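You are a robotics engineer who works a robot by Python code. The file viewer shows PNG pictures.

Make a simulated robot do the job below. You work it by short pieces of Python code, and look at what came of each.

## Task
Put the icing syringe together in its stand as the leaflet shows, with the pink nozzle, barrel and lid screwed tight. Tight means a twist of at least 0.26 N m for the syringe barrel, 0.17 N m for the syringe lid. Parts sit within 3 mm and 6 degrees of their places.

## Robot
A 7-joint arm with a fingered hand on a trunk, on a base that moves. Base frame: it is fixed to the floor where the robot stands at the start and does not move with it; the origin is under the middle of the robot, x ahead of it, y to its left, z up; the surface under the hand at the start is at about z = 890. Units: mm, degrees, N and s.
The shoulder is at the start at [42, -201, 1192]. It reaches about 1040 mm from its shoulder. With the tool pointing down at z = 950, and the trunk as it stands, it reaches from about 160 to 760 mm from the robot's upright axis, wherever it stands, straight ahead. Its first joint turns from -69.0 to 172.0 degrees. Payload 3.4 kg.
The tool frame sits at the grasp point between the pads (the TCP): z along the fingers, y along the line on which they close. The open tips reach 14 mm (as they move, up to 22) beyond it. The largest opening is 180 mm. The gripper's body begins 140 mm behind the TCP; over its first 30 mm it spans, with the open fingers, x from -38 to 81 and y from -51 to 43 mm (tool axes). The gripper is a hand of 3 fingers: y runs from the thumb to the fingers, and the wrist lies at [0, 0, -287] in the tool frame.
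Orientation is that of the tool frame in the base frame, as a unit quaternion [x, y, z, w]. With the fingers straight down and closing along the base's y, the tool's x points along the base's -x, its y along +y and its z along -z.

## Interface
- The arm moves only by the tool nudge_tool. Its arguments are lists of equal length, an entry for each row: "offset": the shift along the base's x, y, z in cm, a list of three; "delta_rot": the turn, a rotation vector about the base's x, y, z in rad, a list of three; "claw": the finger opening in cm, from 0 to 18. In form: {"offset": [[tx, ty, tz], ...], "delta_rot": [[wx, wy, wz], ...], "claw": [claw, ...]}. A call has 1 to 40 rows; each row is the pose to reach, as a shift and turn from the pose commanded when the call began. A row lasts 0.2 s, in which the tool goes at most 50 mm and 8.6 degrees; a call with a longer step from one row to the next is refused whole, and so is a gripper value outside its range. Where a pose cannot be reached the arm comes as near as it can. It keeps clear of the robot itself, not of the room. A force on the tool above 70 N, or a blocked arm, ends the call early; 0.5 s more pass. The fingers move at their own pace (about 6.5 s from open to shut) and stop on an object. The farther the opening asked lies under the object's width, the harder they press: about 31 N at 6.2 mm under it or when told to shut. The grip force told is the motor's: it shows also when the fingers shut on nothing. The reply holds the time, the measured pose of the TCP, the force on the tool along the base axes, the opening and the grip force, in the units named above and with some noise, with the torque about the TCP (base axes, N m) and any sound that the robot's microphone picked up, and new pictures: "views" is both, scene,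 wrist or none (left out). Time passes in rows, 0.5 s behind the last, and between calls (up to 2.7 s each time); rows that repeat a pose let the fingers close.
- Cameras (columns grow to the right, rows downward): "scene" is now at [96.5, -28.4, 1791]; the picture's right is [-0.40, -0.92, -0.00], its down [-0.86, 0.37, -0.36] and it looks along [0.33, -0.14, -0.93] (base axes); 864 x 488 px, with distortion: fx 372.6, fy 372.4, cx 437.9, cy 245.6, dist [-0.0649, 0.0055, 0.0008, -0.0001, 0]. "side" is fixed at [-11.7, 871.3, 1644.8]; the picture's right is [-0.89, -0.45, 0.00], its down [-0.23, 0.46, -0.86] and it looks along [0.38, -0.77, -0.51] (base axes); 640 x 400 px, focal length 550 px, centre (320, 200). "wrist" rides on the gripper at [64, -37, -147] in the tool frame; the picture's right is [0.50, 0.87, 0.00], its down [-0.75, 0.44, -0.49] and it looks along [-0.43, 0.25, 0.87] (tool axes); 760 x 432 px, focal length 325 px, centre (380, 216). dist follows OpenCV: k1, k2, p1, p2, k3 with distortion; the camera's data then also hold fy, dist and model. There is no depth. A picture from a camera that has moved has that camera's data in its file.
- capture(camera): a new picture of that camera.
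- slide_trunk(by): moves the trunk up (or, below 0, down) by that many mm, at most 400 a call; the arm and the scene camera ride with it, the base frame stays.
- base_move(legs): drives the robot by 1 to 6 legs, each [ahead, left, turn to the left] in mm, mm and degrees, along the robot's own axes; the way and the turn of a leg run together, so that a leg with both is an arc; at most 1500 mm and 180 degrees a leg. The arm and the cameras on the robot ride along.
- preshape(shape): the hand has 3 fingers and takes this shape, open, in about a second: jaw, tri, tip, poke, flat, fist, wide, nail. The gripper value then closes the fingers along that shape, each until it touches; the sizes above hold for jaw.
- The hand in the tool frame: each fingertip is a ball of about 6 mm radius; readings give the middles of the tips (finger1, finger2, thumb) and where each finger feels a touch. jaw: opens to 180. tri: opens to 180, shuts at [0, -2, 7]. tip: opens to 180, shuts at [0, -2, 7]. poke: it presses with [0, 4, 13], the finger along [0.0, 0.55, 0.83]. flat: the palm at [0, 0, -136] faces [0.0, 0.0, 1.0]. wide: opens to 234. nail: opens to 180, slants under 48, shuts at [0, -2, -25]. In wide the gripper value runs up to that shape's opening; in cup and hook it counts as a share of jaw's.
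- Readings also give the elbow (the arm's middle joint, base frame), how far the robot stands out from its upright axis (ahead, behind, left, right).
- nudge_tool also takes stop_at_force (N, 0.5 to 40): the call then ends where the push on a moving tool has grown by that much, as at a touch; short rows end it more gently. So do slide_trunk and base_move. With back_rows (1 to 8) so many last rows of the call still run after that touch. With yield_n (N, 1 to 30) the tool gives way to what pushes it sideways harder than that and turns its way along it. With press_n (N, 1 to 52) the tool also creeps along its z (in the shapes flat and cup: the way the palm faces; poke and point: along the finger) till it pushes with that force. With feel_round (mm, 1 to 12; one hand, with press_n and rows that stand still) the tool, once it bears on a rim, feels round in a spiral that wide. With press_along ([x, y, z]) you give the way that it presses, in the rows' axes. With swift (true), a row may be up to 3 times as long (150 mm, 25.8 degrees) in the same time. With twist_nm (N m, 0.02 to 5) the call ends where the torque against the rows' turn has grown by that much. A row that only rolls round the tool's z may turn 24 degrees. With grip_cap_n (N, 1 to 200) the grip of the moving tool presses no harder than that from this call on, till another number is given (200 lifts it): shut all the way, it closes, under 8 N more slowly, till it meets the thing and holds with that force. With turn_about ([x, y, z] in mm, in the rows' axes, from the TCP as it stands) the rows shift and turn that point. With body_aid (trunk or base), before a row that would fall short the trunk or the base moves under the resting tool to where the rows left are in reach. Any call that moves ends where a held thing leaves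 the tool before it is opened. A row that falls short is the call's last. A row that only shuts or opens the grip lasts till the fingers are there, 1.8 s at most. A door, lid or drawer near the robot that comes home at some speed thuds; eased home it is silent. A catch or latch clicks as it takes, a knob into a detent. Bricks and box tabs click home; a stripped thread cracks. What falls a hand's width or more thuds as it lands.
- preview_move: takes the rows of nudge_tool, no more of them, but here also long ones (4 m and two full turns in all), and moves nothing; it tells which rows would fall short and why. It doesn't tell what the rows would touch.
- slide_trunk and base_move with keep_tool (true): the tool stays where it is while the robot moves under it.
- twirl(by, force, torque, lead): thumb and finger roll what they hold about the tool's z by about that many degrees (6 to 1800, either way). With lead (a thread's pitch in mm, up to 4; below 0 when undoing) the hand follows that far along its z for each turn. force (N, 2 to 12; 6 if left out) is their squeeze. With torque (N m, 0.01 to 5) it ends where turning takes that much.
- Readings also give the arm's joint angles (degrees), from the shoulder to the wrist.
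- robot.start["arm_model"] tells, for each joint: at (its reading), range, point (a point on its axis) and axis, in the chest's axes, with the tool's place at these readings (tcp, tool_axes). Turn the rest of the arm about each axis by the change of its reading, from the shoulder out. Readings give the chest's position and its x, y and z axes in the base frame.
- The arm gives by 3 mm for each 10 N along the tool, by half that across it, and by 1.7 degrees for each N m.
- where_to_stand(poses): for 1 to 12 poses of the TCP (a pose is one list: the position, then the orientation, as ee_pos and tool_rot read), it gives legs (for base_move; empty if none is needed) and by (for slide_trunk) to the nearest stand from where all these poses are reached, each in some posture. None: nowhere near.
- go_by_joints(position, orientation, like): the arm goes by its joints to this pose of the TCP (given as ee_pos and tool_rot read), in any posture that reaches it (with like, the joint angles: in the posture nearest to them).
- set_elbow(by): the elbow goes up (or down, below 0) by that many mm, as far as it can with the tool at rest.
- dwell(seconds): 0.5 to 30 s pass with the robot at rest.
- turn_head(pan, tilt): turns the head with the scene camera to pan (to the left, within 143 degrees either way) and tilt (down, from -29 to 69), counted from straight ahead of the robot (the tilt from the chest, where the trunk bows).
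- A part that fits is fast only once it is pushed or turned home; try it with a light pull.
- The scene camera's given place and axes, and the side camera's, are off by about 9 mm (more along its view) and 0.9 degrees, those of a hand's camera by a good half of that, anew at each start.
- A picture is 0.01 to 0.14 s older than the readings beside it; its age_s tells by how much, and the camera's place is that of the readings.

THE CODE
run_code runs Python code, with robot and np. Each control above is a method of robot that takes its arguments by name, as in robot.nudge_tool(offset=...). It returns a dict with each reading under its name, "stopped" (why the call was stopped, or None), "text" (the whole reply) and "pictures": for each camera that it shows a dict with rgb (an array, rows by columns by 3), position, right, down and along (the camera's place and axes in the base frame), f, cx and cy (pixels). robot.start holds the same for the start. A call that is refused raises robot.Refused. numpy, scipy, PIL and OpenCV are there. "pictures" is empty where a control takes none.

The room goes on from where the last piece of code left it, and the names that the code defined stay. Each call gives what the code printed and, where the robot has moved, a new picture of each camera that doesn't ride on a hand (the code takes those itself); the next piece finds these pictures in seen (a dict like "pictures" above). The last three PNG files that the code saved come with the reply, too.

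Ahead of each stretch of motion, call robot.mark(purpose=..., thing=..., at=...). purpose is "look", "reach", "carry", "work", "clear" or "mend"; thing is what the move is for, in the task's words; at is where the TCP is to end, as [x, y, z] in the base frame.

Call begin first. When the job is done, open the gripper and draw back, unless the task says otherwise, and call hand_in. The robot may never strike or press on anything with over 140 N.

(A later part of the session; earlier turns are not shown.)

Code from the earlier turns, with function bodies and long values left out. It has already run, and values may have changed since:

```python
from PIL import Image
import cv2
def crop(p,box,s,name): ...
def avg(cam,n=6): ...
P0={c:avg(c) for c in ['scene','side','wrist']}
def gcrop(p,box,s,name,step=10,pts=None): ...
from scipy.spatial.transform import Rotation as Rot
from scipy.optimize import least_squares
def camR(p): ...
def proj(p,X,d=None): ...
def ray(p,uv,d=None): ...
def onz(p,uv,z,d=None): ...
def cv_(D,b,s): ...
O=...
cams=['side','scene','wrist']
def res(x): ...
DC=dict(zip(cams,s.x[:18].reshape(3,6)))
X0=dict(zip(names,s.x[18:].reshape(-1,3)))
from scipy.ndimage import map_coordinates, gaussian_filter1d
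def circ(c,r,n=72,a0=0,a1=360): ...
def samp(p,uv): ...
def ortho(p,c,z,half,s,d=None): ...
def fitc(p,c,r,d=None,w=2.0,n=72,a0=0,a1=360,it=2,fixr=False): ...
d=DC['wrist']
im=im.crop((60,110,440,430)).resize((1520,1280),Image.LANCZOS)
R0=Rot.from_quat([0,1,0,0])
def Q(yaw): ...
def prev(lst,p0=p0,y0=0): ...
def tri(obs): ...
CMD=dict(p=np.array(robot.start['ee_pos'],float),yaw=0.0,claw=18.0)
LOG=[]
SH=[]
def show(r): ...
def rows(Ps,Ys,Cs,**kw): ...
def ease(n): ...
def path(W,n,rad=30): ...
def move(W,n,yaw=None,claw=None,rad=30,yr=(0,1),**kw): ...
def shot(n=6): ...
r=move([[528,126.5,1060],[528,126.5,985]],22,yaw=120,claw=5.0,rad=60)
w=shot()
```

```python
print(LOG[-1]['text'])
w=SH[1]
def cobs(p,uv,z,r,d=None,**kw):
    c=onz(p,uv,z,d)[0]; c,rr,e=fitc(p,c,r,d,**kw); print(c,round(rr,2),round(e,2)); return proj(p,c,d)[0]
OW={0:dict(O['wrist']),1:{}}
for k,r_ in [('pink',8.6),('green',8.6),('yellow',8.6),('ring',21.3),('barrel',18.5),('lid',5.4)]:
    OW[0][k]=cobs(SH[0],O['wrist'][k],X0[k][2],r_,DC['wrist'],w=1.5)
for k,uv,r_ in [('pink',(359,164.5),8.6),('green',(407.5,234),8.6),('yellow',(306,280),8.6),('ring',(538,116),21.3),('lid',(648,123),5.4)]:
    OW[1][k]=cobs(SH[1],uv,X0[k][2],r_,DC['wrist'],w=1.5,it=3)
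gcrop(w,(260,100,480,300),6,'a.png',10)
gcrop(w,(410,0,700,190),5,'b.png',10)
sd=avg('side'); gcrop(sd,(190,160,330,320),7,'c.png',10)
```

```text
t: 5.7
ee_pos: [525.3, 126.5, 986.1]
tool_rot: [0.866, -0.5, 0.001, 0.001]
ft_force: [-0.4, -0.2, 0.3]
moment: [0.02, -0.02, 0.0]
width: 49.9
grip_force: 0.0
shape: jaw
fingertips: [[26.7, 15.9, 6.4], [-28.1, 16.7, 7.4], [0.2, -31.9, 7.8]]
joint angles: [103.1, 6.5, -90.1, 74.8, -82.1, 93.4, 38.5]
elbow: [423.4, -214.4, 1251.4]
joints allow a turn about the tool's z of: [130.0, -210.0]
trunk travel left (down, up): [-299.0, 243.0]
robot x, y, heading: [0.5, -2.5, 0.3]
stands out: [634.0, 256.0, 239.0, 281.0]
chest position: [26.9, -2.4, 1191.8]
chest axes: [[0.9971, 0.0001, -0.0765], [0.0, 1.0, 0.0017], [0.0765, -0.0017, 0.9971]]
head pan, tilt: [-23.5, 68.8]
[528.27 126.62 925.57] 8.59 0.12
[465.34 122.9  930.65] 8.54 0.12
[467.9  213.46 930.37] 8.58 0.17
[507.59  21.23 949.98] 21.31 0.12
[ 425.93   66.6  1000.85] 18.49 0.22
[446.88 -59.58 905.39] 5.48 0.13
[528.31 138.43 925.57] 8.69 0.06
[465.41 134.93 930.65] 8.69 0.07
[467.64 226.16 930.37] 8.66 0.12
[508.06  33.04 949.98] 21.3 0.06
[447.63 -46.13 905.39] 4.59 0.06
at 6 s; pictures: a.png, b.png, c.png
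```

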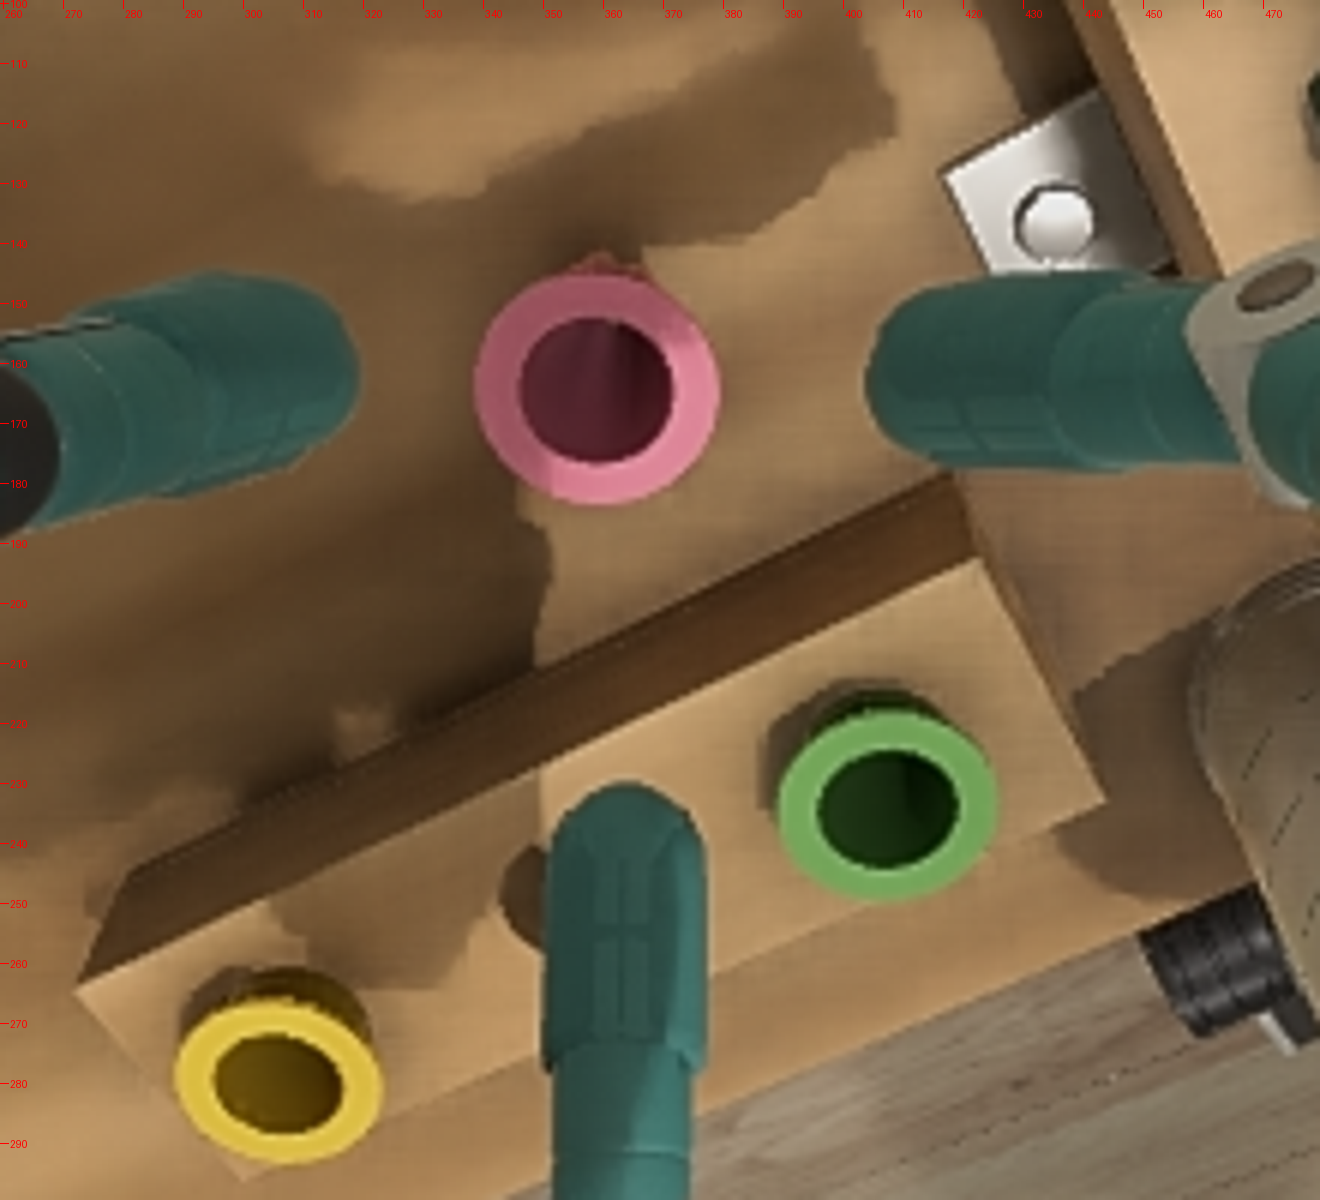

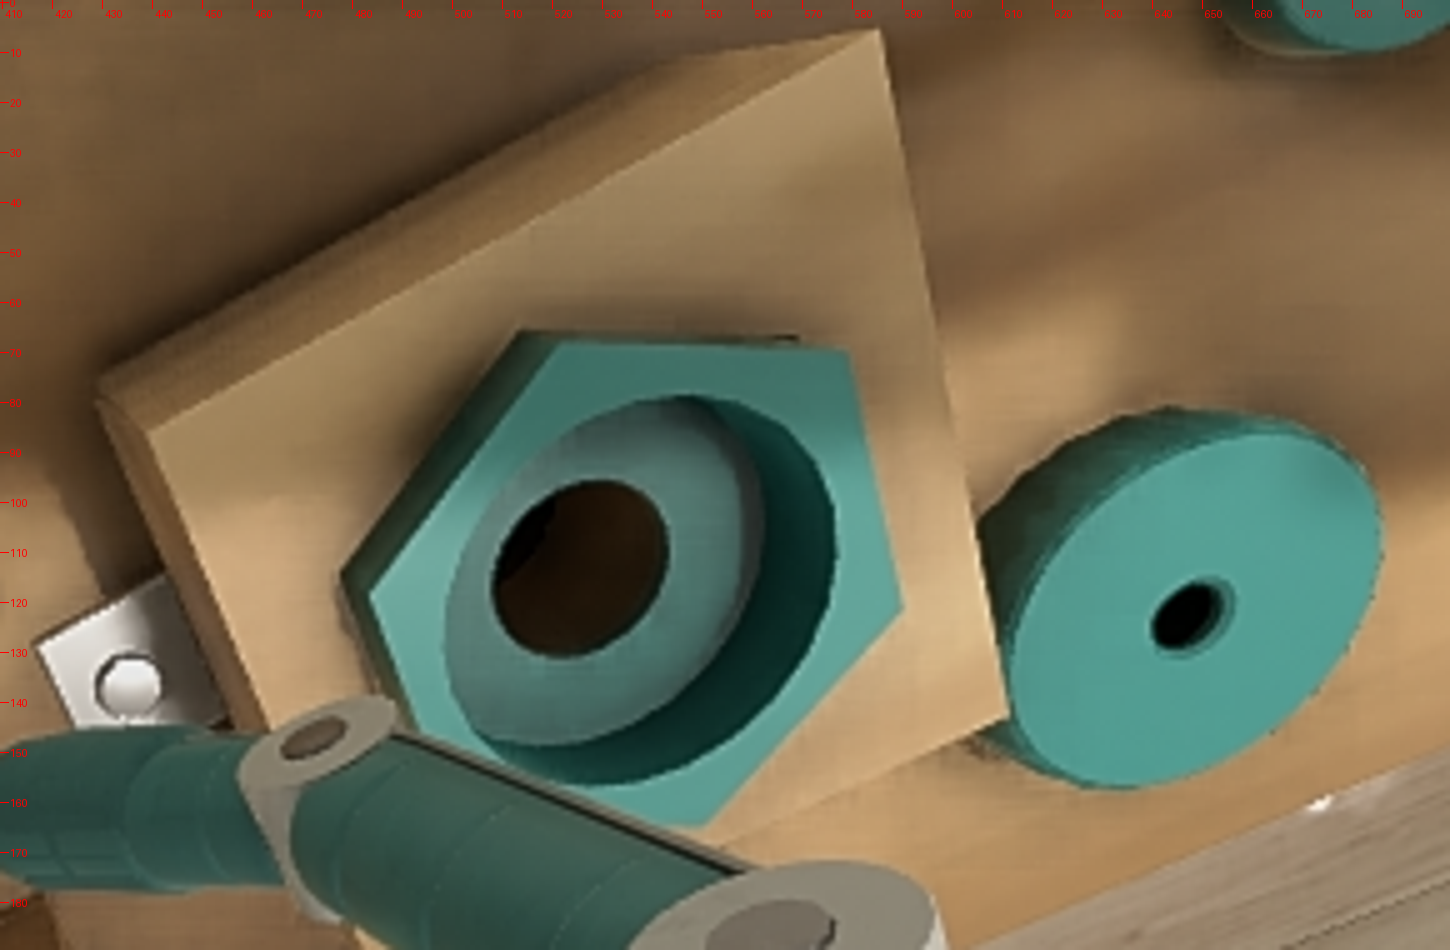

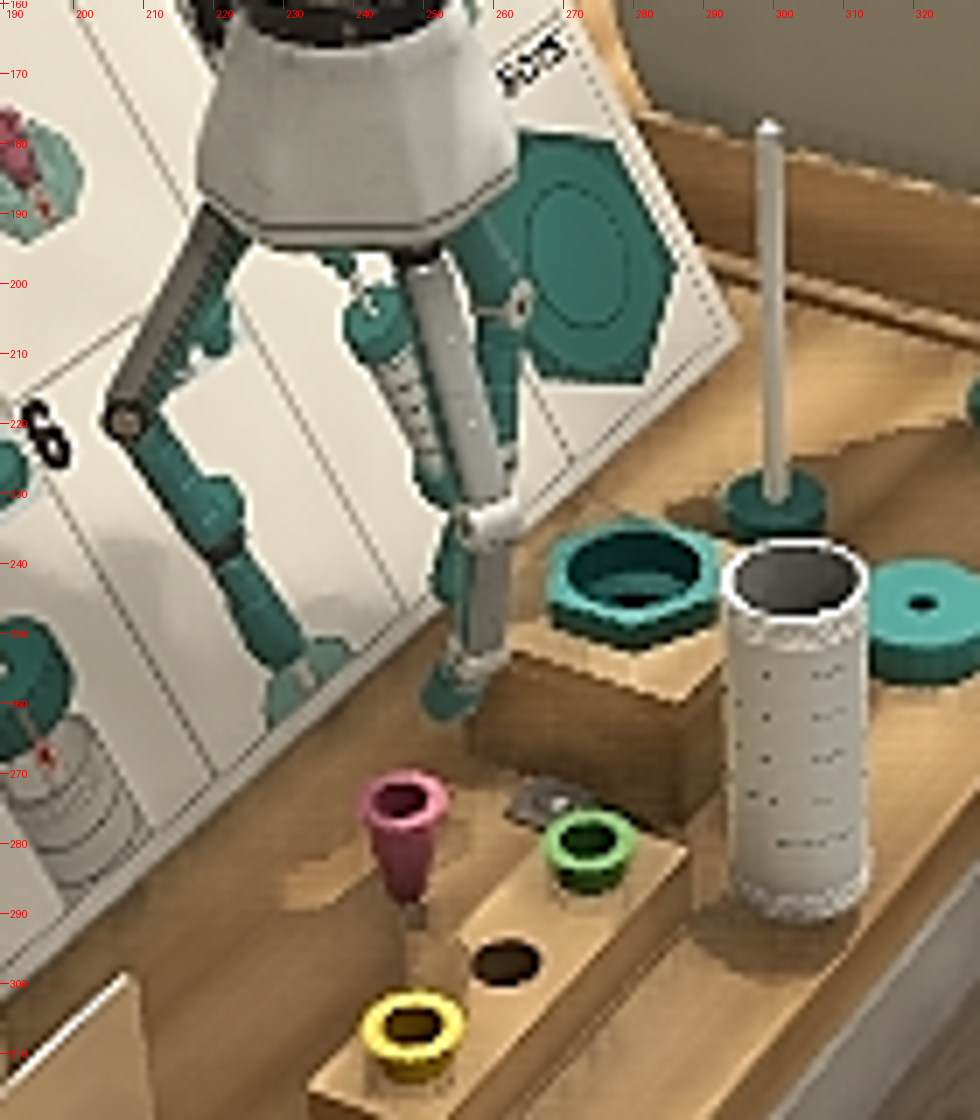

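```python
OW[1].update(cv_(dict(sFL=(149,432),sFR=(881,30),sNR=(1009,716),hF=(563,343),hFR=(848,352),hNR=(902,607),hN=(706,826),hFL=(370,596),lid=(1193,616),tab=(35,648),rhole=(580,568)),(410,0),5))
OW[0].update(cv_(dict(hF=(690,683),hFL=(797,686),hN=(795,504),hNR=(682,502),hFR=(632,594),tab=(908,666),sNR=(680,385),rFR=(1011,626),rhole=(745,580)),(140,0),4))
OW[1].update(cv_(dict(rFR=(979,556)),(260,100),6))
OW[1].update(cv_(dict(leafL=(381,260)),(0,0),2));OW[0].update(cv_(dict(leafL=(845,510)),(0,0),2))
TIPO={1:list(cv_(dict(a=(950,375),b=(625,860),c=(275,365)),(260,100),6).values())}
def tipsW(p):
    R_=(np.linalg.norm(p['tips'][:,:2],axis=1)).mean(); T=np.array([[R_*.866,R_*.5,7.2],[-R_*.866,R_*.5,7.2],[0,-R_,7.2]])
    return p['ee']+Rot.from_quat(p['q']).apply(T)
def BA(verbose=True):
    global DC,X0,DS
    ids=sorted(OW); allo=[O['side'],O['scene']]+[OW[i] for i in ids]
    nm=[k for k in dict.fromkeys(sum([list(o) for o in allo],[])) if sum(k in o for o in allo)>=2]
    n0=18+6*len(ids)
    def res(x):
        D=x[:18].reshape(3,6); E=x[18:n0].reshape(-1,6); X=dict(zip(nm,x[n0:].reshape(-1,3))); r=[]
        for i,c in enumerate(cams):
            r+=list(D[i]/(np.array([6,6,9,.6,.6,.6])*(0.6 if c=='wrist' else 1)))
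            if c!='wrist':
                ks=[k for k in O[c] if k in X]; r+=list(((proj(P0[c],[X[k] for k in ks],D[i])-[O[c][k] for k in ks])/0.5).ravel())
        for j,i in enumerate(ids):
            r+=list(E[j]/np.array([.3,.3,.3,.07,.07,.07]))
            ks=[k for k in OW[i] if k in X]; r+=list(((proj(SH[i],[X[k] for k in ks],D[2]+E[j])-[OW[i][k] for k in ks])/0.35).ravel())
            if i in TIPO: r+=list(((proj(SH[i],tipsW(SH[i]),D[2])-TIPO[i])/1.5).ravel())
        return np.array(r)
    x0=np.r_[np.zeros(n0),np.array([X0.get(k,[500,20,930]) for k in nm]).ravel()]
    s=least_squares(res,x0); s=least_squares(res,s.x,loss='soft_l1',f_scale=2)
    DC=dict(zip(cams,s.x[:18].reshape(3,6))); DS={i:DC['wrist']+e for i,e in zip(ids,s.x[18:n0].reshape(-1,6))}; X0.update(zip(nm,s.x[n0:].reshape(-1,3)))
    sg=np.sqrt(np.diag(np.linalg.inv(s.jac.T@s.jac)))
    print('cost',s.cost,len(s.fun)); print(DC,sg[12:18]); print(s.x[18:n0].reshape(-1,6))
    if verbose:
        for k,e in zip(nm,sg[n0:].reshape(-1,3)): print(k,X0[k],e)
    for i in TIPO: print('tips',(proj(SH[i],tipsW(SH[i]),DC['wrist'])-TIPO[i]).ravel())
BA()
```

```text
cost 29.470349841453277 170
{'side': array([-3.69,  2.08, -2.33, -0.08,  0.26, -0.31]), 'scene': array([-3.95, -4.83,  1.94,  0.51,  0.47, -0.76]), 'wrist': array([6.96, 3.02, 3.79, 0.65, 0.48, 0.15])} [0.72 0.78 1.61 0.2  0.17 0.23]
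[[-0.07 -0.07 -0.01  0.01 -0.01  0.03]
 [-0.07  0.05 -0.    0.01 -0.01 -0.02]]
pink [523.18 133.26 925.04] [0.58 0.57 1.78]
green [461.   129.49 930.12] [0.55 0.52 1.68]
yellow [463.32 219.56 929.52] [0.72 0.7  1.79]
hole [462.   174.15 917.81] [0.75 0.73 2.01]
ring [503.01  28.69 949.82] [0.65 0.57 1.52]
barrel [ 422.79   73.24 1000.16] [0.54 0.56 1.96]
lid [442.6  -52.23 904.67] [0.88 0.76 1.63]
knob [ 467.98 -174.31  910.44] [1.5  1.67 2.92]
rod [ 519.05  -90.04 1046.39] [1.53 1.23 2.53]
piston [517.85 -92.07 899.62] [1.38 1.14 2.73]
sFL [543.66  67.06 937.41] [0.6  0.57 1.72]
sFR [541.67 -12.58 939.26] [0.77 0.73 1.56]
sNL [464.4   68.79 940.27] [0.7  0.59 2.07]
leafR [ 583.21 -186.33  894.99] [2.33 2.38 3.32]
hF [532.66  27.64 949.95] [0.67 0.62 1.59]
hFL [518.44  54.27 949.73] [0.61 0.55 1.6 ]
hN [472.58  29.25 948.82] [0.65 0.57 1.52]
hNR [487.15   3.05 948.95] [0.71 0.62 1.49]
hFR [516.92   2.22 949.62] [0.72 0.64 1.52]
tab [515.99  89.57 891.83] [0.6  0.54 2.06]
sNR [461.8  -10.15 938.49] [0.74 0.64 1.52]
rFR [480.18 106.01 917.77] [0.57 0.5  1.78]
rhole [503.05  28.23 932.91] [0.66 0.57 1.61]
leafL [598.79 232.57 893.72] [0.89 1.45 2.79]
tips [ 0.61 -0.62  0.83 -0.19  0.9   1.27]
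at 6 s; pictures: none, as the robot has not moved
```

```python
robot.mark(purpose='reach',thing='pink nozzle',at=[523.2,133.3,922.5])
r=move([[524.2,133.3,960],[524.2,133.3,922]],8,claw=4.0,rad=20)
w=shot(); print(fitc(w,X0['pink'],8.6,DC['wrist'],w=2,it=3))
gcrop(w,(260,100,480,300),5,'a.png',10,pts=np.r_[proj(w,circ(X0['pink'],13.7),DC['wrist']),proj(w,tipsW(w),DC['wrist'])])
sd=avg('side'); gcrop(sd,(200,220,300,320),8,'c.png',10)
```

```text
t 7.7 pos [520.7, 133.5, 921.8] cmd [524.2 133.3 922. ] yaw 120.0/120.0 zax [ 0.04 -0.16]
  F [0.4, 0.5, -0.4] M [0.01, 0.0, 0.0] w 39.5 g 0.1 stopped None
  tips [[23.0, 13.7, 7.4], [-22.7, 12.9, 7.1], [-0.6, -25.4, 6.4]] J [98.4, 5.9, -92.9, 76.0, -85.6, 88.9, 40.0]
  > joints allow a turn about the tool's z of: [130.0, -210.0]
(array([523.25, 133.37, 925.04]), np.float64(8.607992304342684), np.float64(1.1038202970715747))
at 8 s; pictures: scene, side, a.png, c.png
```

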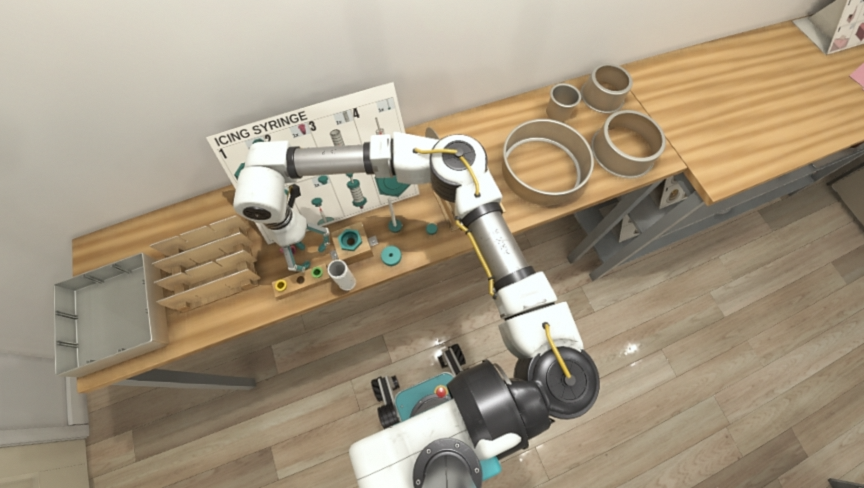

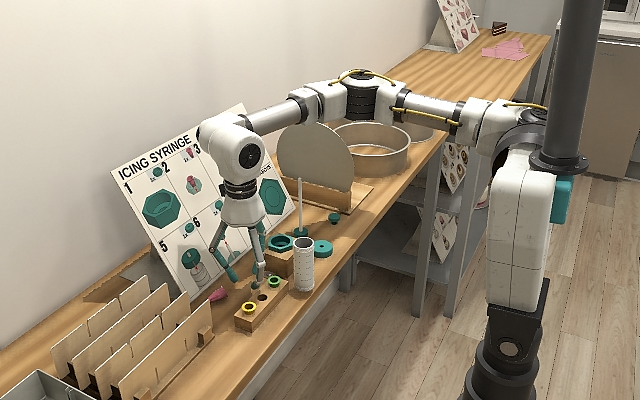

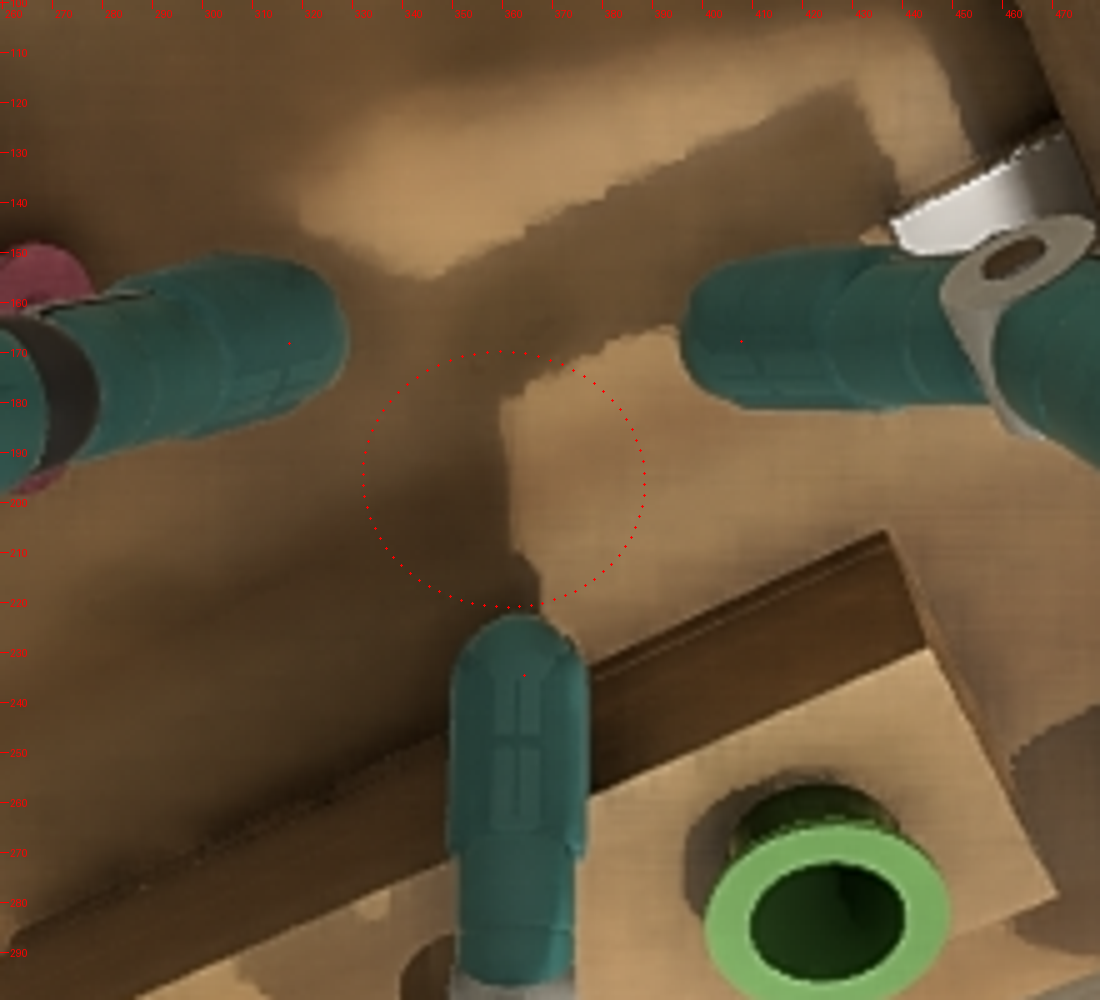

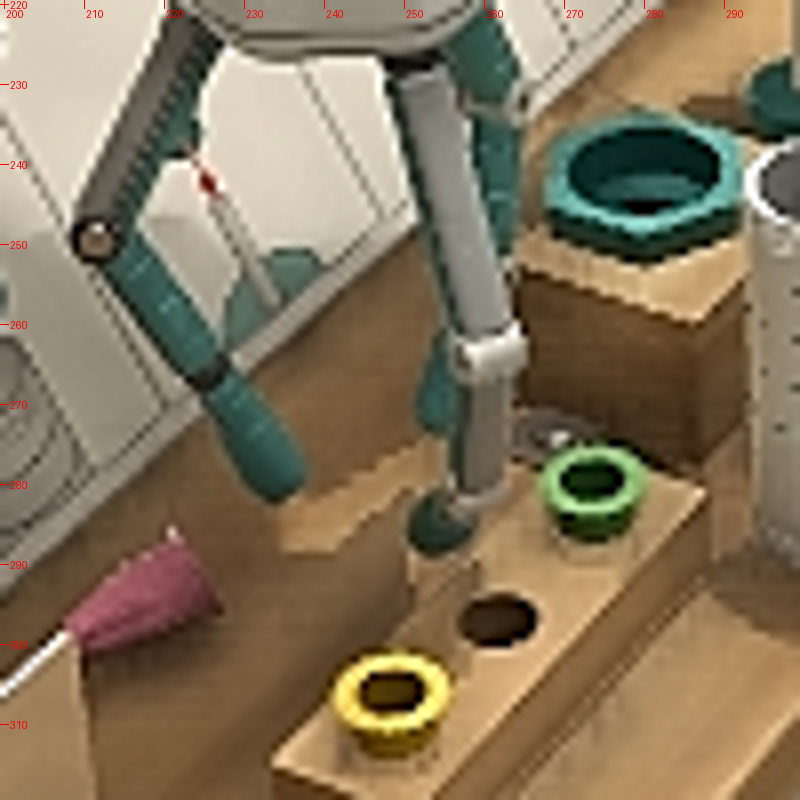

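```python
w=shot(); sd=avg('side'); sc=avg('scene')
gcrop(w,(0,0,760,432),2,'a.png',40,pts=np.r_[proj(w,circ(X0['green'],8.6),DC['wrist']),proj(w,circ(X0['ring'],21.3),DC['wrist'])])
gcrop(sd,(170,250,290,340),9,'b.png',10)
gcrop(sc,(240,200,360,300),9,'c.png',10)
```

```text
at 8 s; pictures: a.png, b.png, c.png
```

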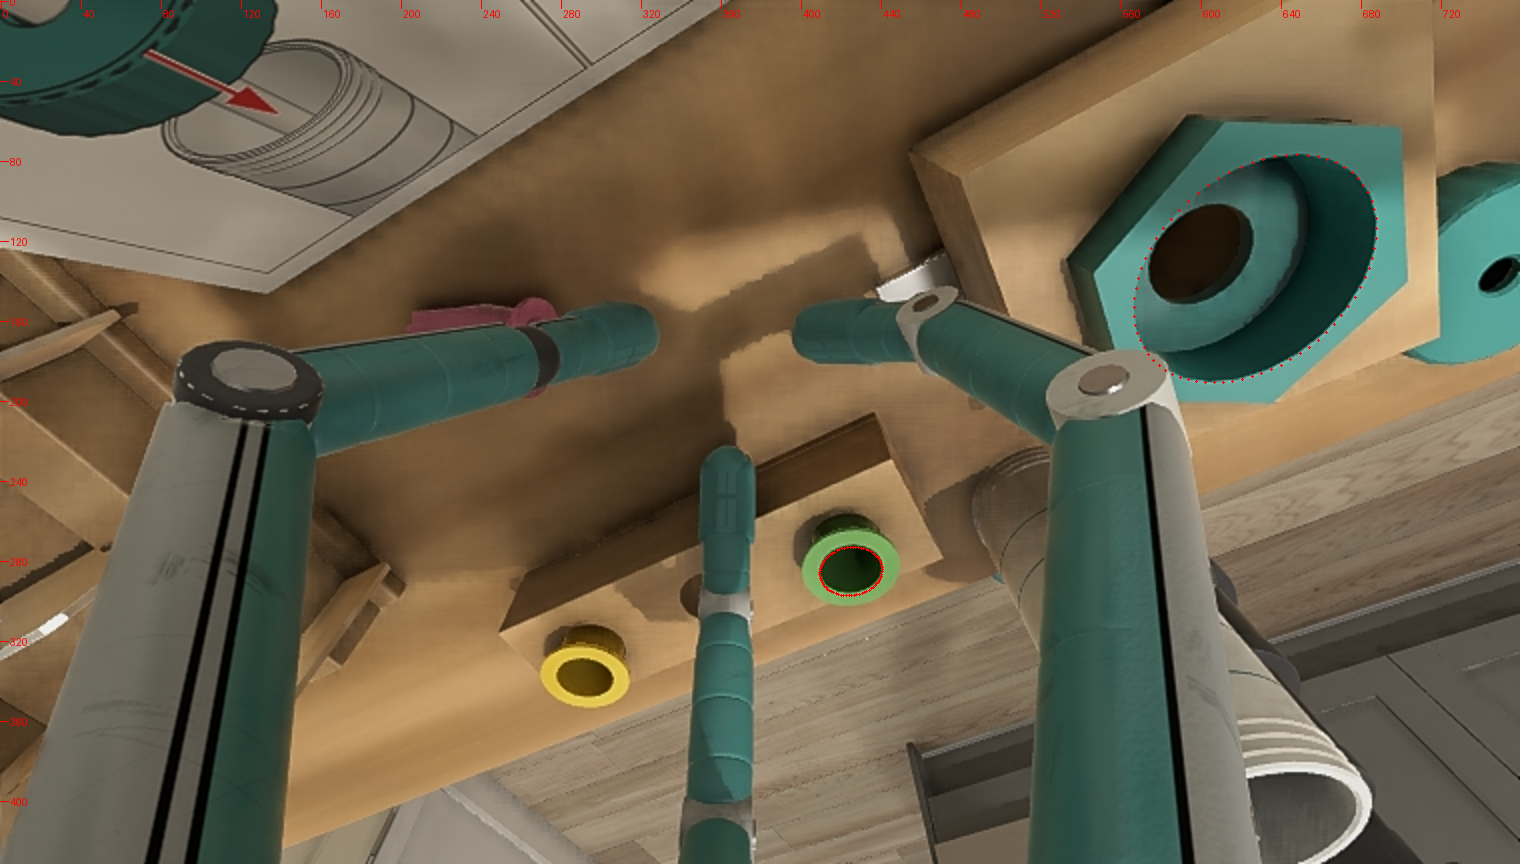

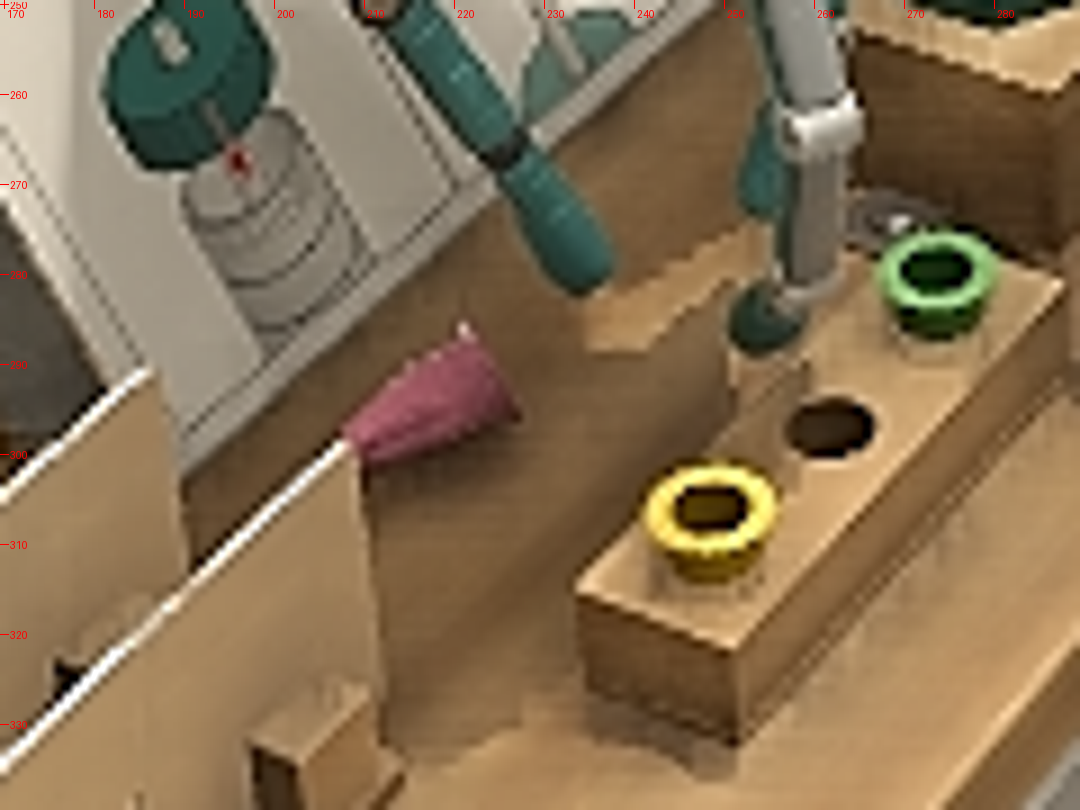

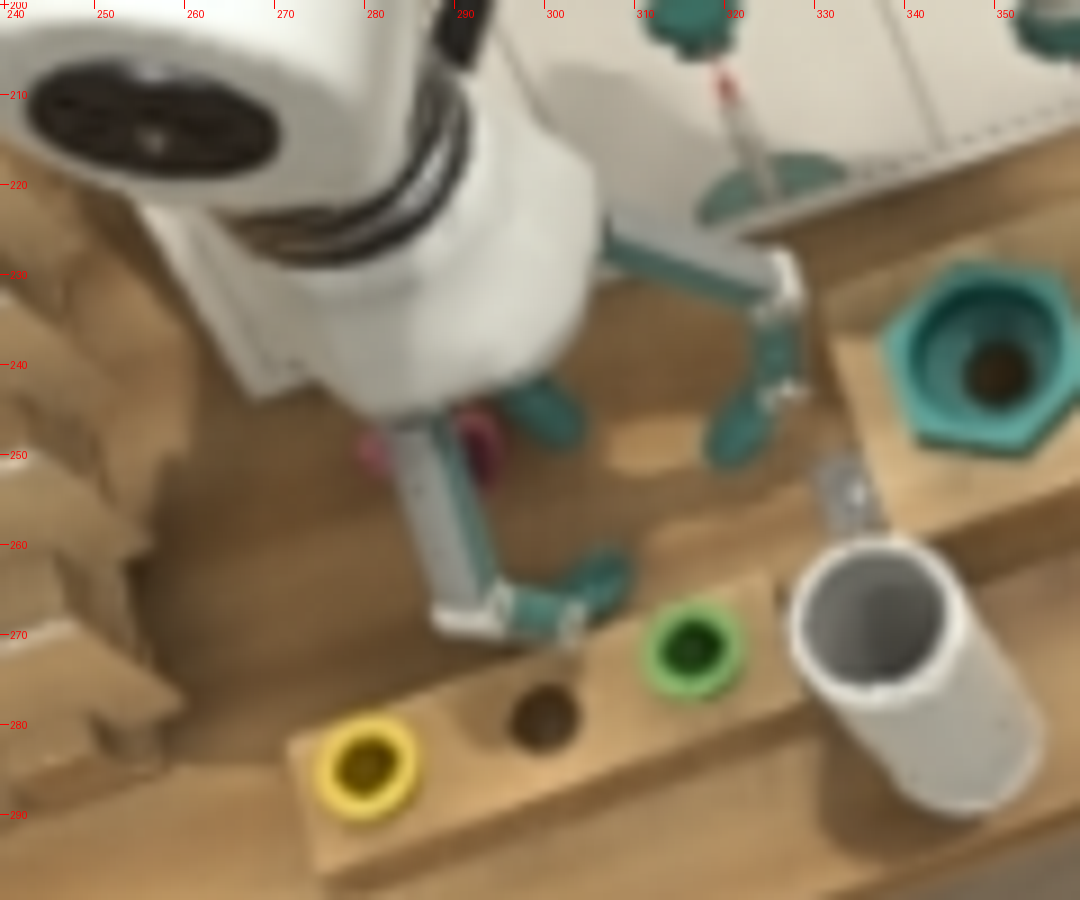

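```python
SD2,SC2=sd,sc
a=cv_(dict(f=(487,375),t=(352,450)),(170,250),9);b=cv_(dict(f=(478,448),t=(362,452)),(240,200),9);c=cv_(dict(f=(535,347),t=(410,325)),(0,0),2)
NF,NT=[tri([(sd,a[k],DC['side']),(sc,b[k],DC['scene']),(w,c[k],DC['wrist'])]) for k in 'ft']
ax=(NT-NF)/np.linalg.norm(NT-NF); print(NF,NT,np.linalg.norm(NT-NF),np.degrees(np.arctan2(ax[1],ax[0])),np.degrees(np.arcsin(ax[2])))
def toT(p,X): return Rot.from_quat(p['q']).inv().apply(X-p['ee'])
# finger joints: thumb lies in the tool plane x=0
def onplane(p,uv,d,x0,n):
    c,v=ray(p,uv,d); return c+v*(((x0-c)@n)/(v@n))[:,None]
Rw=Rot.from_quat(w['q'])
for nm_,uv in cv_(dict(kn=(96,240),dist=(207,374),tip=(275,473)),(200,220),8).items():
    print(nm_,toT(w,onplane(sd,uv,DC['side'],w['ee']+Rw.apply([-7 if nm_=='kn' else 0,0,0]),Rw.apply([1,0,0]))))
print('kn wrist',toT(w,onplane(w,(126,185),DC['wrist'],w['ee']+Rw.apply([8,0,0]),Rw.apply([1,0,0]))))
print('dist wrist',toT(w,onplane(w,(266,179),DC['wrist'],w['ee'],Rw.apply([1,0,0]))))
AM=robot.start['arm_model']
def FK(J,r=None):
    r=r or LOG[-1]; C=np.array(r['chest axes']).T; c=np.array(r['chest position'])
    R=np.eye(3);t=np.zeros(3);pts=[];axs=[]
    for i in range(7):
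        p=np.array(AM['point'][i]);a=np.array(AM['axis'][i]); pts.append(c+C@(R@p+t)); axs.append(C@R@a)
        Ri=Rot.from_rotvec(a/np.linalg.norm(a)*np.radians(J[i]-AM['at'][i])).as_matrix()
        t=R@(p-Ri@p)+t; R=R@Ri
    return c+C@(R@np.array(AM['tcp'])+t), C@R@np.array(AM['tool_axes']).T, np.array(pts),np.array(axs)
print(FK(LOG[-1]['joint angles']))
# table height from the rack's bottom corner
print(tri([(SH[1],cv_(dict(a=(952,472)),(260,100),6)['a'],DC['wrist']),(w,cv_(dict(a=(885,530)),(260,100),5)['a'],DC['wrist'])]))
for z in (886,888,890,892): print(z,onz(w,cv_(dict(a=(885,530)),(260,100),5)['a'],z,DC['wrist']),onz(w,(454,74.5),z,DC['wrist']))
gcrop(w,(180,130,300,215),9,'a.png',10)
```

```text
[553.31 176.23 900.74] [571.63 207.13 892.78] 36.79682186421939 59.33799156781212 -12.484599411267455
kn [[ -7.   -67.54 -74.34]]
dist [[  0.   -44.61 -25.95]]
tip [[ -0.   -29.71   7.11]]
kn wrist [[  8.   -65.19 -75.08]]
dist wrist [[ -0.   -42.41 -26.78]]
(array([518.14, 135.36, 924.09]), array([[ 0.5 , -0.87,  0.  ],
       [-0.87, -0.5 , -0.01],
       [ 0.01,  0.  , -1.  ]]), array([[  42.71, -125.6 , 1191.  ],
       [  42.7 , -200.5 , 1190.98],
       [ 157.28, -212.35, 1199.46],
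       [ 427.88, -208.14, 1217.75],
       [ 496.97, -112.38, 1217.62],
       [ 517.43,  137.23, 1211.29],
       [ 517.54,  136.86, 1156.32]]), array([[-0.  , -1.  ,  0.  ],
       [ 0.07, -0.  , -1.  ],
       [ 0.99, -0.1 ,  0.07],
       [-0.07,  0.05,  1.  ],
       [ 0.34,  0.94, -0.02],
       [-0.94,  0.34, -0.  ],
       [ 0.  , -0.01, -1.  ]]))
[476.14 106.66 881.36]
886 [[478.71 106.07 886.  ]] [[543.27  65.69 886.  ]]
888 [[479.8  105.93 888.  ]] [[543.65  65.99 888.  ]]
890 [[480.88 105.78 890.  ]] [[544.03  66.28 890.  ]]
892 [[481.97 105.64 892.  ]] [[544.41  66.58 892.  ]]
at 8 s; pictures: a.png
```

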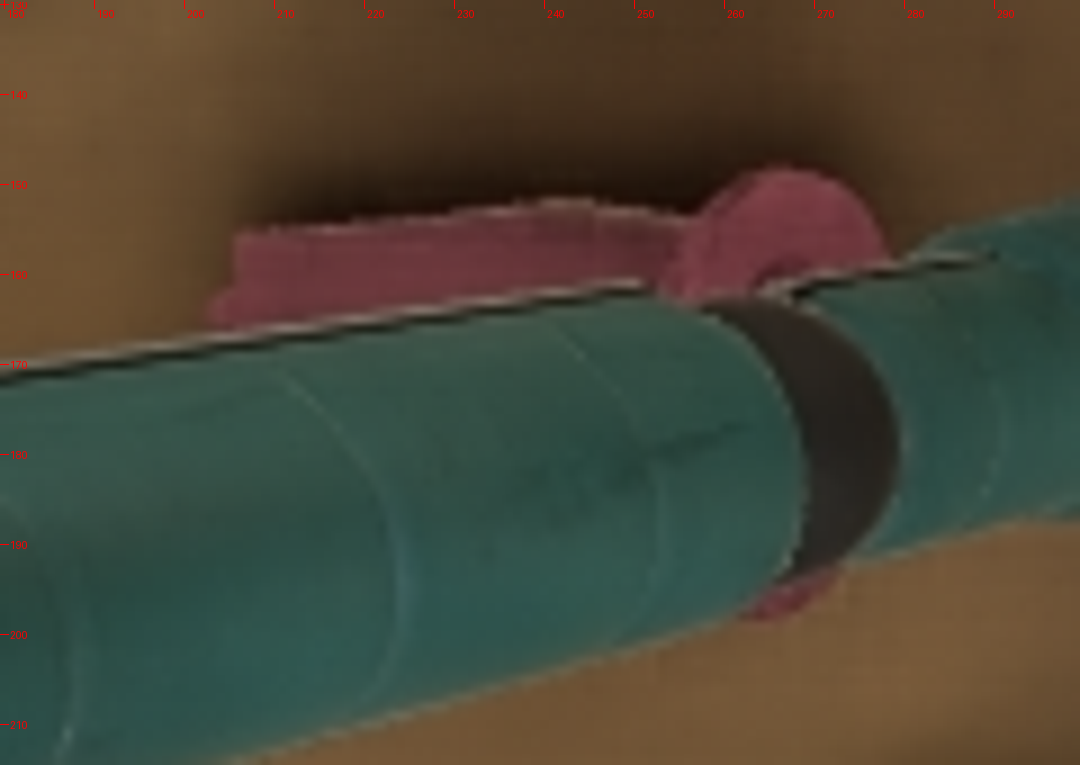

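```python
from scipy.spatial.transform import Slerp
def RZ(a): return Rot.from_euler('z',a,degrees=True)
def Rtilt(az,lean,yaw=None):
    # tool z leans by `lean` deg from straight down toward azimuth az; thumb on the az side unless yaw is given
    a=np.radians(az); return Rot.from_rotvec(np.radians(lean)*np.array([np.sin(a),-np.cos(a),0]))*RZ(az+90 if yaw is None else yaw)*R0
def caps(op):
    R_=op/2+6; C=[]
    for th,n in zip((30,150,-90),('f1','f2','th')):
        u=np.array([np.cos(np.radians(th)),np.sin(np.radians(th)),0]); Z=np.array([0,0,1.])
        tip=u*R_+7*Z; kn=u*(66+(R_-25.7)*.35)-75*Z; b=u*30-138*Z
        C+=[(n+'d',tip,kn,7.5,11),(n+'p',kn,b,11,11)]
    C+=[('body',np.array([0,0,-140.]),np.array([0,0,-195.]),46,36),('col',np.array([0,0,-195.]),np.array([0,0,-240.]),36,36),('wr',np.array([0,0,-280.]),np.array([0,0,-290.]),70,70),('cam',np.array([64,-37,-152.]),np.array([40,-23,-170.]),22,12)]
    return C
def cyl(c,r,z0,z1): return np.concatenate([circ([c[0],c[1],z],r,24) for z in np.linspace(z0,z1,max(2,int((z1-z0)/6)))])
def box(x0,x1,y0,y1,z):
    a,b=np.meshgrid(np.linspace(x0,x1,15),np.linspace(y0,y1,25)); return np.c_[a.ravel(),b.ravel(),np.full(a.size,z)]
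u_,v_=np.meshgrid(np.linspace(0,1,50),np.linspace(0,1,50))
OB=dict(green=cyl(X0['green'],13.7,918,930),yellow=cyl(X0['yellow'],13.7,918,930),rack=box(442,483,106,243,918),stand=box(462,544,-12,68,939),ring=cyl(X0['ring'],30,939,950),barrel=cyl(X0['barrel'],21,888,1001),rod=cyl(X0['rod'],4,888,1047),lid=cyl(X0['lid'],25,888,905),knob=cyl(X0['knob'],14.5,888,911),
 leaf=X0['leafL']+u_.ravel()[:,None]*(X0['leafR']-X0['leafL'])+v_.ravel()[:,None]*np.array([150,-4,260.]))
def clear(p,R,op,ob=None):
    out=[]
    for k,X in (ob or OB).items():
        T=R.inv().apply(X-p); best=(1e9,)
        for n,a,b,r0,r1 in caps(op):
            t=np.clip((T-a)@(b-a)/((b-a)@(b-a)),0,1)
            if n=='body':
                dr=np.maximum(np.hypot(T[:,0],T[:,1])-(r0+(r1-r0)*t),0); dz=np.maximum(np.maximum(T[:,2]+136,-195-T[:,2]),0); d=np.hypot(dr,dz).min()
            else: d=(np.linalg.norm(T-a-t[:,None]*(b-a),axis=1)-(r0+(r1-r0)*t)).min()
            if d<best[0]: best=(round(float(d),1),k,n)
        out.append(best)
    return sorted(out)
def graspP(az,lean,s=9.5,zb=897.6,Rg=18.2):
    R=Rtilt(az,lean); m=NF+ax*s; m[2]=zb
    return m-R.apply([0,Rg/2,7]),R
for az in (54,59,64,70):
    for lean in (35,40,45,50):
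        p,R=graspP(az,lean); print(az,lean,p,clear(p,R,40)[:3])
print(Rtilt(59,40).apply([0,0,1]),Rtilt(59,40).apply([0,-1,0]))
```

```text
54 35 [560.06 186.99 908.55] [(8.6, 'rack', 'f2d'), (14.8, 'leaf', 'f1d'), (19.9, 'green', 'f2d')]
54 40 [559.49 186.21 908.81] [(4.3, 'rack', 'f2d'), (12.8, 'green', 'f2p'), (14.7, 'leaf', 'f1d')]
54 45 [558.91 185.41 908.98] [(-0.5, 'rack', 'f2d'), (6.1, 'green', 'f2p'), (13.4, 'stand', 'f1p')]
54 50 [558.33 184.6  909.07] [(-5.1, 'rack', 'f2d'), (-0.7, 'green', 'f2p'), (2.3, 'barrel', 'body')]
59 35 [559.81 187.15 908.55] [(9.3, 'rack', 'f2d'), (13.6, 'leaf', 'f1d'), (15.8, 'green', 'f2d')]
59 40 [559.31 186.32 908.81] [(5.1, 'rack', 'f2d'), (8.4, 'green', 'f2d'), (13.5, 'leaf', 'f1d')]
59 45 [558.81 185.48 908.98] [(0.4, 'rack', 'f2d'), (1.1, 'green', 'f2d'), (13.3, 'leaf', 'f1d')]
59 50 [558.29 184.62 909.07] [(-5.6, 'green', 'f2p'), (-4.7, 'rack', 'f2d'), (8.8, 'stand', 'f1p')]
64 35 [559.55 187.3  908.55] [(10.3, 'rack', 'f2d'), (12.3, 'leaf', 'f1d'), (13.2, 'green', 'f2d')]
64 40 [559.12 186.43 908.81] [(5.9, 'green', 'f2d'), (6.2, 'rack', 'f2d'), (12.1, 'leaf', 'f1d')]
64 45 [558.69 185.54 908.98] [(-1.4, 'green', 'f2p'), (1.7, 'rack', 'f2d'), (12.0, 'leaf', 'f1d')]
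64 50 [558.25 184.64 909.07] [(-8.5, 'green', 'f2d'), (-3.4, 'rack', 'f2d'), (11.8, 'leaf', 'f1d')]
70 35 [559.22 187.44 908.55] [(10.7, 'leaf', 'f1d'), (11.8, 'green', 'f2d'), (12.1, 'rack', 'f2d')]
70 40 [558.89 186.53 908.81] [(5.4, 'green', 'f2d'), (8.1, 'rack', 'f2d'), (10.5, 'leaf', 'f1d')]
70 45 [558.55 185.6  908.98] [(-1.3, 'green', 'f2p'), (3.5, 'rack', 'f2d'), (10.2, 'leaf', 'f1d')]
70 50 [558.21 184.66 909.07] [(-7.5, 'green', 'f2d'), (-1.6, 'rack', 'f2d'), (10.0, 'leaf', 'f1d')]
[ 0.33  0.55 -0.77] [0.39 0.66 0.64]
at 8 s; pictures: none, as the robot has not moved
```

```python
CMD['R']=RZ(CMD['yaw'])*R0
def show(r):
    q=Rot.from_quat(r['tool_rot']); M=q.as_matrix()
    print('t',r['t'],'pos',r['ee_pos'],'cmd',CMD['p'],'yaw %.1f/%.1f'%(np.degrees(np.arctan2(-M[0,1],M[1,1]))%360,CMD['yaw']),'roterr',np.degrees((q*CMD['R'].inv()).as_rotvec()))
    print('  F',r['ft_force'],'M',r['moment'],'w',r['width'],'g',r['grip_force'],'stopped',r['stopped'])
    print('  tips',r['fingertips'],'J',r['joint angles'])
    skip=('t:','ee_pos','tool_rot','ft_force:','moment:','width','grip_force','fingertips:','joint angles','elbow','trunk travel','robot x','stands out','chest','head pan','shape')
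    for l in r['text'].split('\n'):
        if not l.startswith(skip): print('  >',l)
def rows(Ps,Ys,Cs,**kw):
    r=robot.nudge_tool(offset=[[float(v) for v in (np.array(p)-CMD['p'])/10] for p in Ps],delta_rot=[[0,0,float(np.radians(y-CMD['yaw']))] for y in Ys],claw=[float(c) for c in Cs],**kw)
    CMD.update(p=np.array(Ps[-1],float),R=RZ(Ys[-1]-CMD['yaw'])*CMD['R'],yaw=float(Ys[-1]),claw=float(Cs[-1])); LOG.append(r); show(r); return r
def argsR(Ps,Rs,Cs): return dict(offset=[[float(v) for v in (np.array(p)-CMD['p'])/10] for p in Ps],delta_rot=[[float(v) for v in (R*CMD['R'].inv()).as_rotvec()] for R in Rs],claw=[float(c) for c in Cs])
def rowsR(Ps,Rs,Cs,**kw):
    r=robot.nudge_tool(**argsR(Ps,Rs,Cs),**kw)
    CMD.update(p=np.array(Ps[-1],float),R=Rs[-1],claw=float(Cs[-1])); LOG.append(r); show(r); return r
def rpath(R1,n,yr=(0,1),Ra=None):
    Ra=Ra or CMD['R']
    t=np.clip((np.arange(1,n+1)/n-yr[0])/(yr[1]-yr[0]),0,1); e=.5*t+.5*(.5-.5*np.cos(np.pi*t))
    v=(R1*Ra.inv()).as_rotvec(); return [Rot.from_rotvec(v*k)*Ra for k in e]
def frame(a):
    a=np.array(a)/np.linalg.norm(a); u=np.cross(a,[0,0,1] if abs(a[2])<.9 else [1,0,0]);u/=np.linalg.norm(u); return u,np.cross(a,u)
def circ3(c,a,r,n=36):
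    u,v=frame(a); t=np.linspace(0,2*np.pi,n,endpoint=False)[:,None]; return c+r*(np.cos(t)*u+np.sin(t)*v)
def nozpts(F,a): return np.concatenate([circ3(F+a*s,a,r) for s,r in [(0,13.7),(0,8.6),(14,10),(37,4.5)]])
pg,Rg=graspP(59,36); BIAS=np.array([3.3,0,0])
n=14; Ps=path([CMD['p']+[0,0,50],pg+BIAS+[0,0,62],pg+BIAS+[0,0,32]],n,30); Rs=rpath(Rg,n,(0.25,0.9))
ob=dict(OB,noz=nozpts(NF,ax))
cl=[clear(p-BIAS,R,44,ob)[0] for p,R in zip(Ps,Rs)]; print(cl)
print(robot.preview_move(**argsR(Ps,Rs,[4.4]*n))['text'])
if min(cl)[0]>8:
    robot.mark(purpose='mend',thing='pink nozzle',at=[float(v) for v in pg])
    r=rowsR(Ps,Rs,[4.4]*n); CMD['yaw']=149
    w=shot(); gcrop(w,(240,90,500,300),5,'a.png',10,pts=proj(w,nozpts(NF,ax),DC['wrist']))
    gcrop(w,(0,0,760,432),2,'b.png',40,pts=np.r_[proj(w,circ(X0['green'],8.6),DC['wrist']),proj(w,circ(X0['yellow'],8.6),DC['wrist']),proj(w,X0['leafL'],DC['wrist'])])
```

```text
[(4.7, 'rack', 'f2d'), (6.4, 'rack', 'f2d'), (10.1, 'rack', 'f2d'), (17.5, 'rack', 'f2d'), (26.5, 'green', 'f2d'), (38.0, 'green', 'f2d'), (44.5, 'rack', 'f2d'), (48.4, 'rack', 'f2d'), (42.1, 'noz', 'f1d'), (34.0, 'noz', 'f1d'), (25.5, 'noz', 'f1d'), (19.4, 'noz', 'f1d'), (15.9, 'noz', 'f1d'), (14.7, 'noz', 'f1d')]
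every row is in reach
fingertips at the last pose, as now bent (base frame): [[578.0, 170.0, 929.0], [539.0, 194.0, 929.0], [575.0, 209.0, 952.0]]
at 8 s; pictures: scene, side
```

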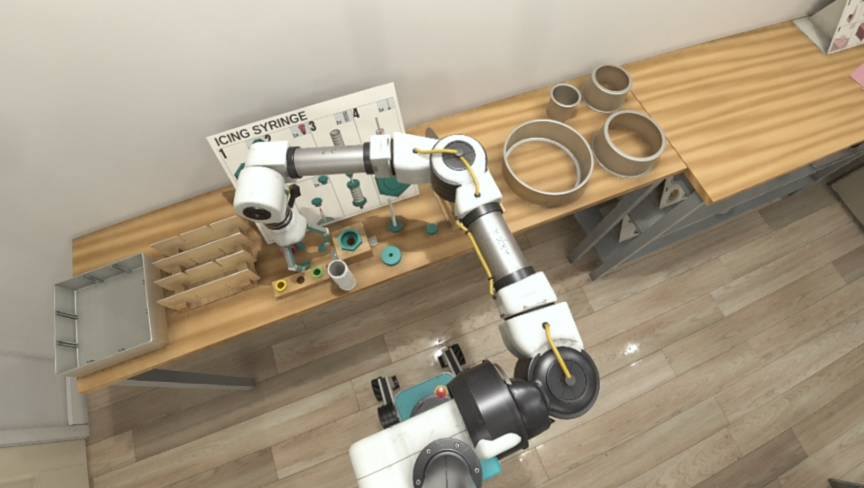

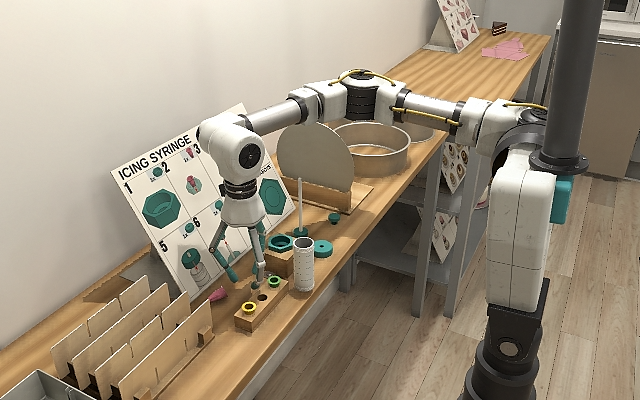

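```python
n=16; Ps=path([CMD['p']+[0,0,50],pg+BIAS+[0,0,62],pg+BIAS+[0,0,32]],n,30); Rs=rpath(Rg,n,(0.28,0.85))
robot.mark(purpose='mend',thing='pink nozzle',at=[float(v) for v in pg])
r=rowsR(Ps,Rs,[4.0]*4+[4.4]*(n-4)); CMD['yaw']=149
w=shot(); gcrop(w,(240,90,500,300),5,'a.png',10,pts=proj(w,nozpts(NF,ax),DC['wrist']))
gcrop(w,(0,0,760,432),2,'b.png',40,pts=np.r_[proj(w,circ(X0['green'],8.6),DC['wrist']),proj(w,circ(X0['yellow'],8.6),DC['wrist']),proj(w,X0['leafL'],DC['wrist'])])
```

```text
t 11.3 pos [561.7, 187.7, 942.0] cmd [563.01 186.99 940.61] yaw 148.9/120.0 roterr [ 0.14 -0.06 -0.1 ]
  F [-0.7, 0.5, -0.6] M [0.03, -0.04, -0.01] w 43.7 g 0.1 stopped None
  tips [[24.2, 13.9, 7.0], [-24.8, 14.1, 6.9], [-0.4, -28.0, 6.2]] J [91.7, 20.6, -87.1, 96.1, -103.8, 57.9, 19.6]
  > joints allow a turn about the tool's z of: [160.0, -190.0]
at 11 s; pictures: scene, side, a.png, b.png
```

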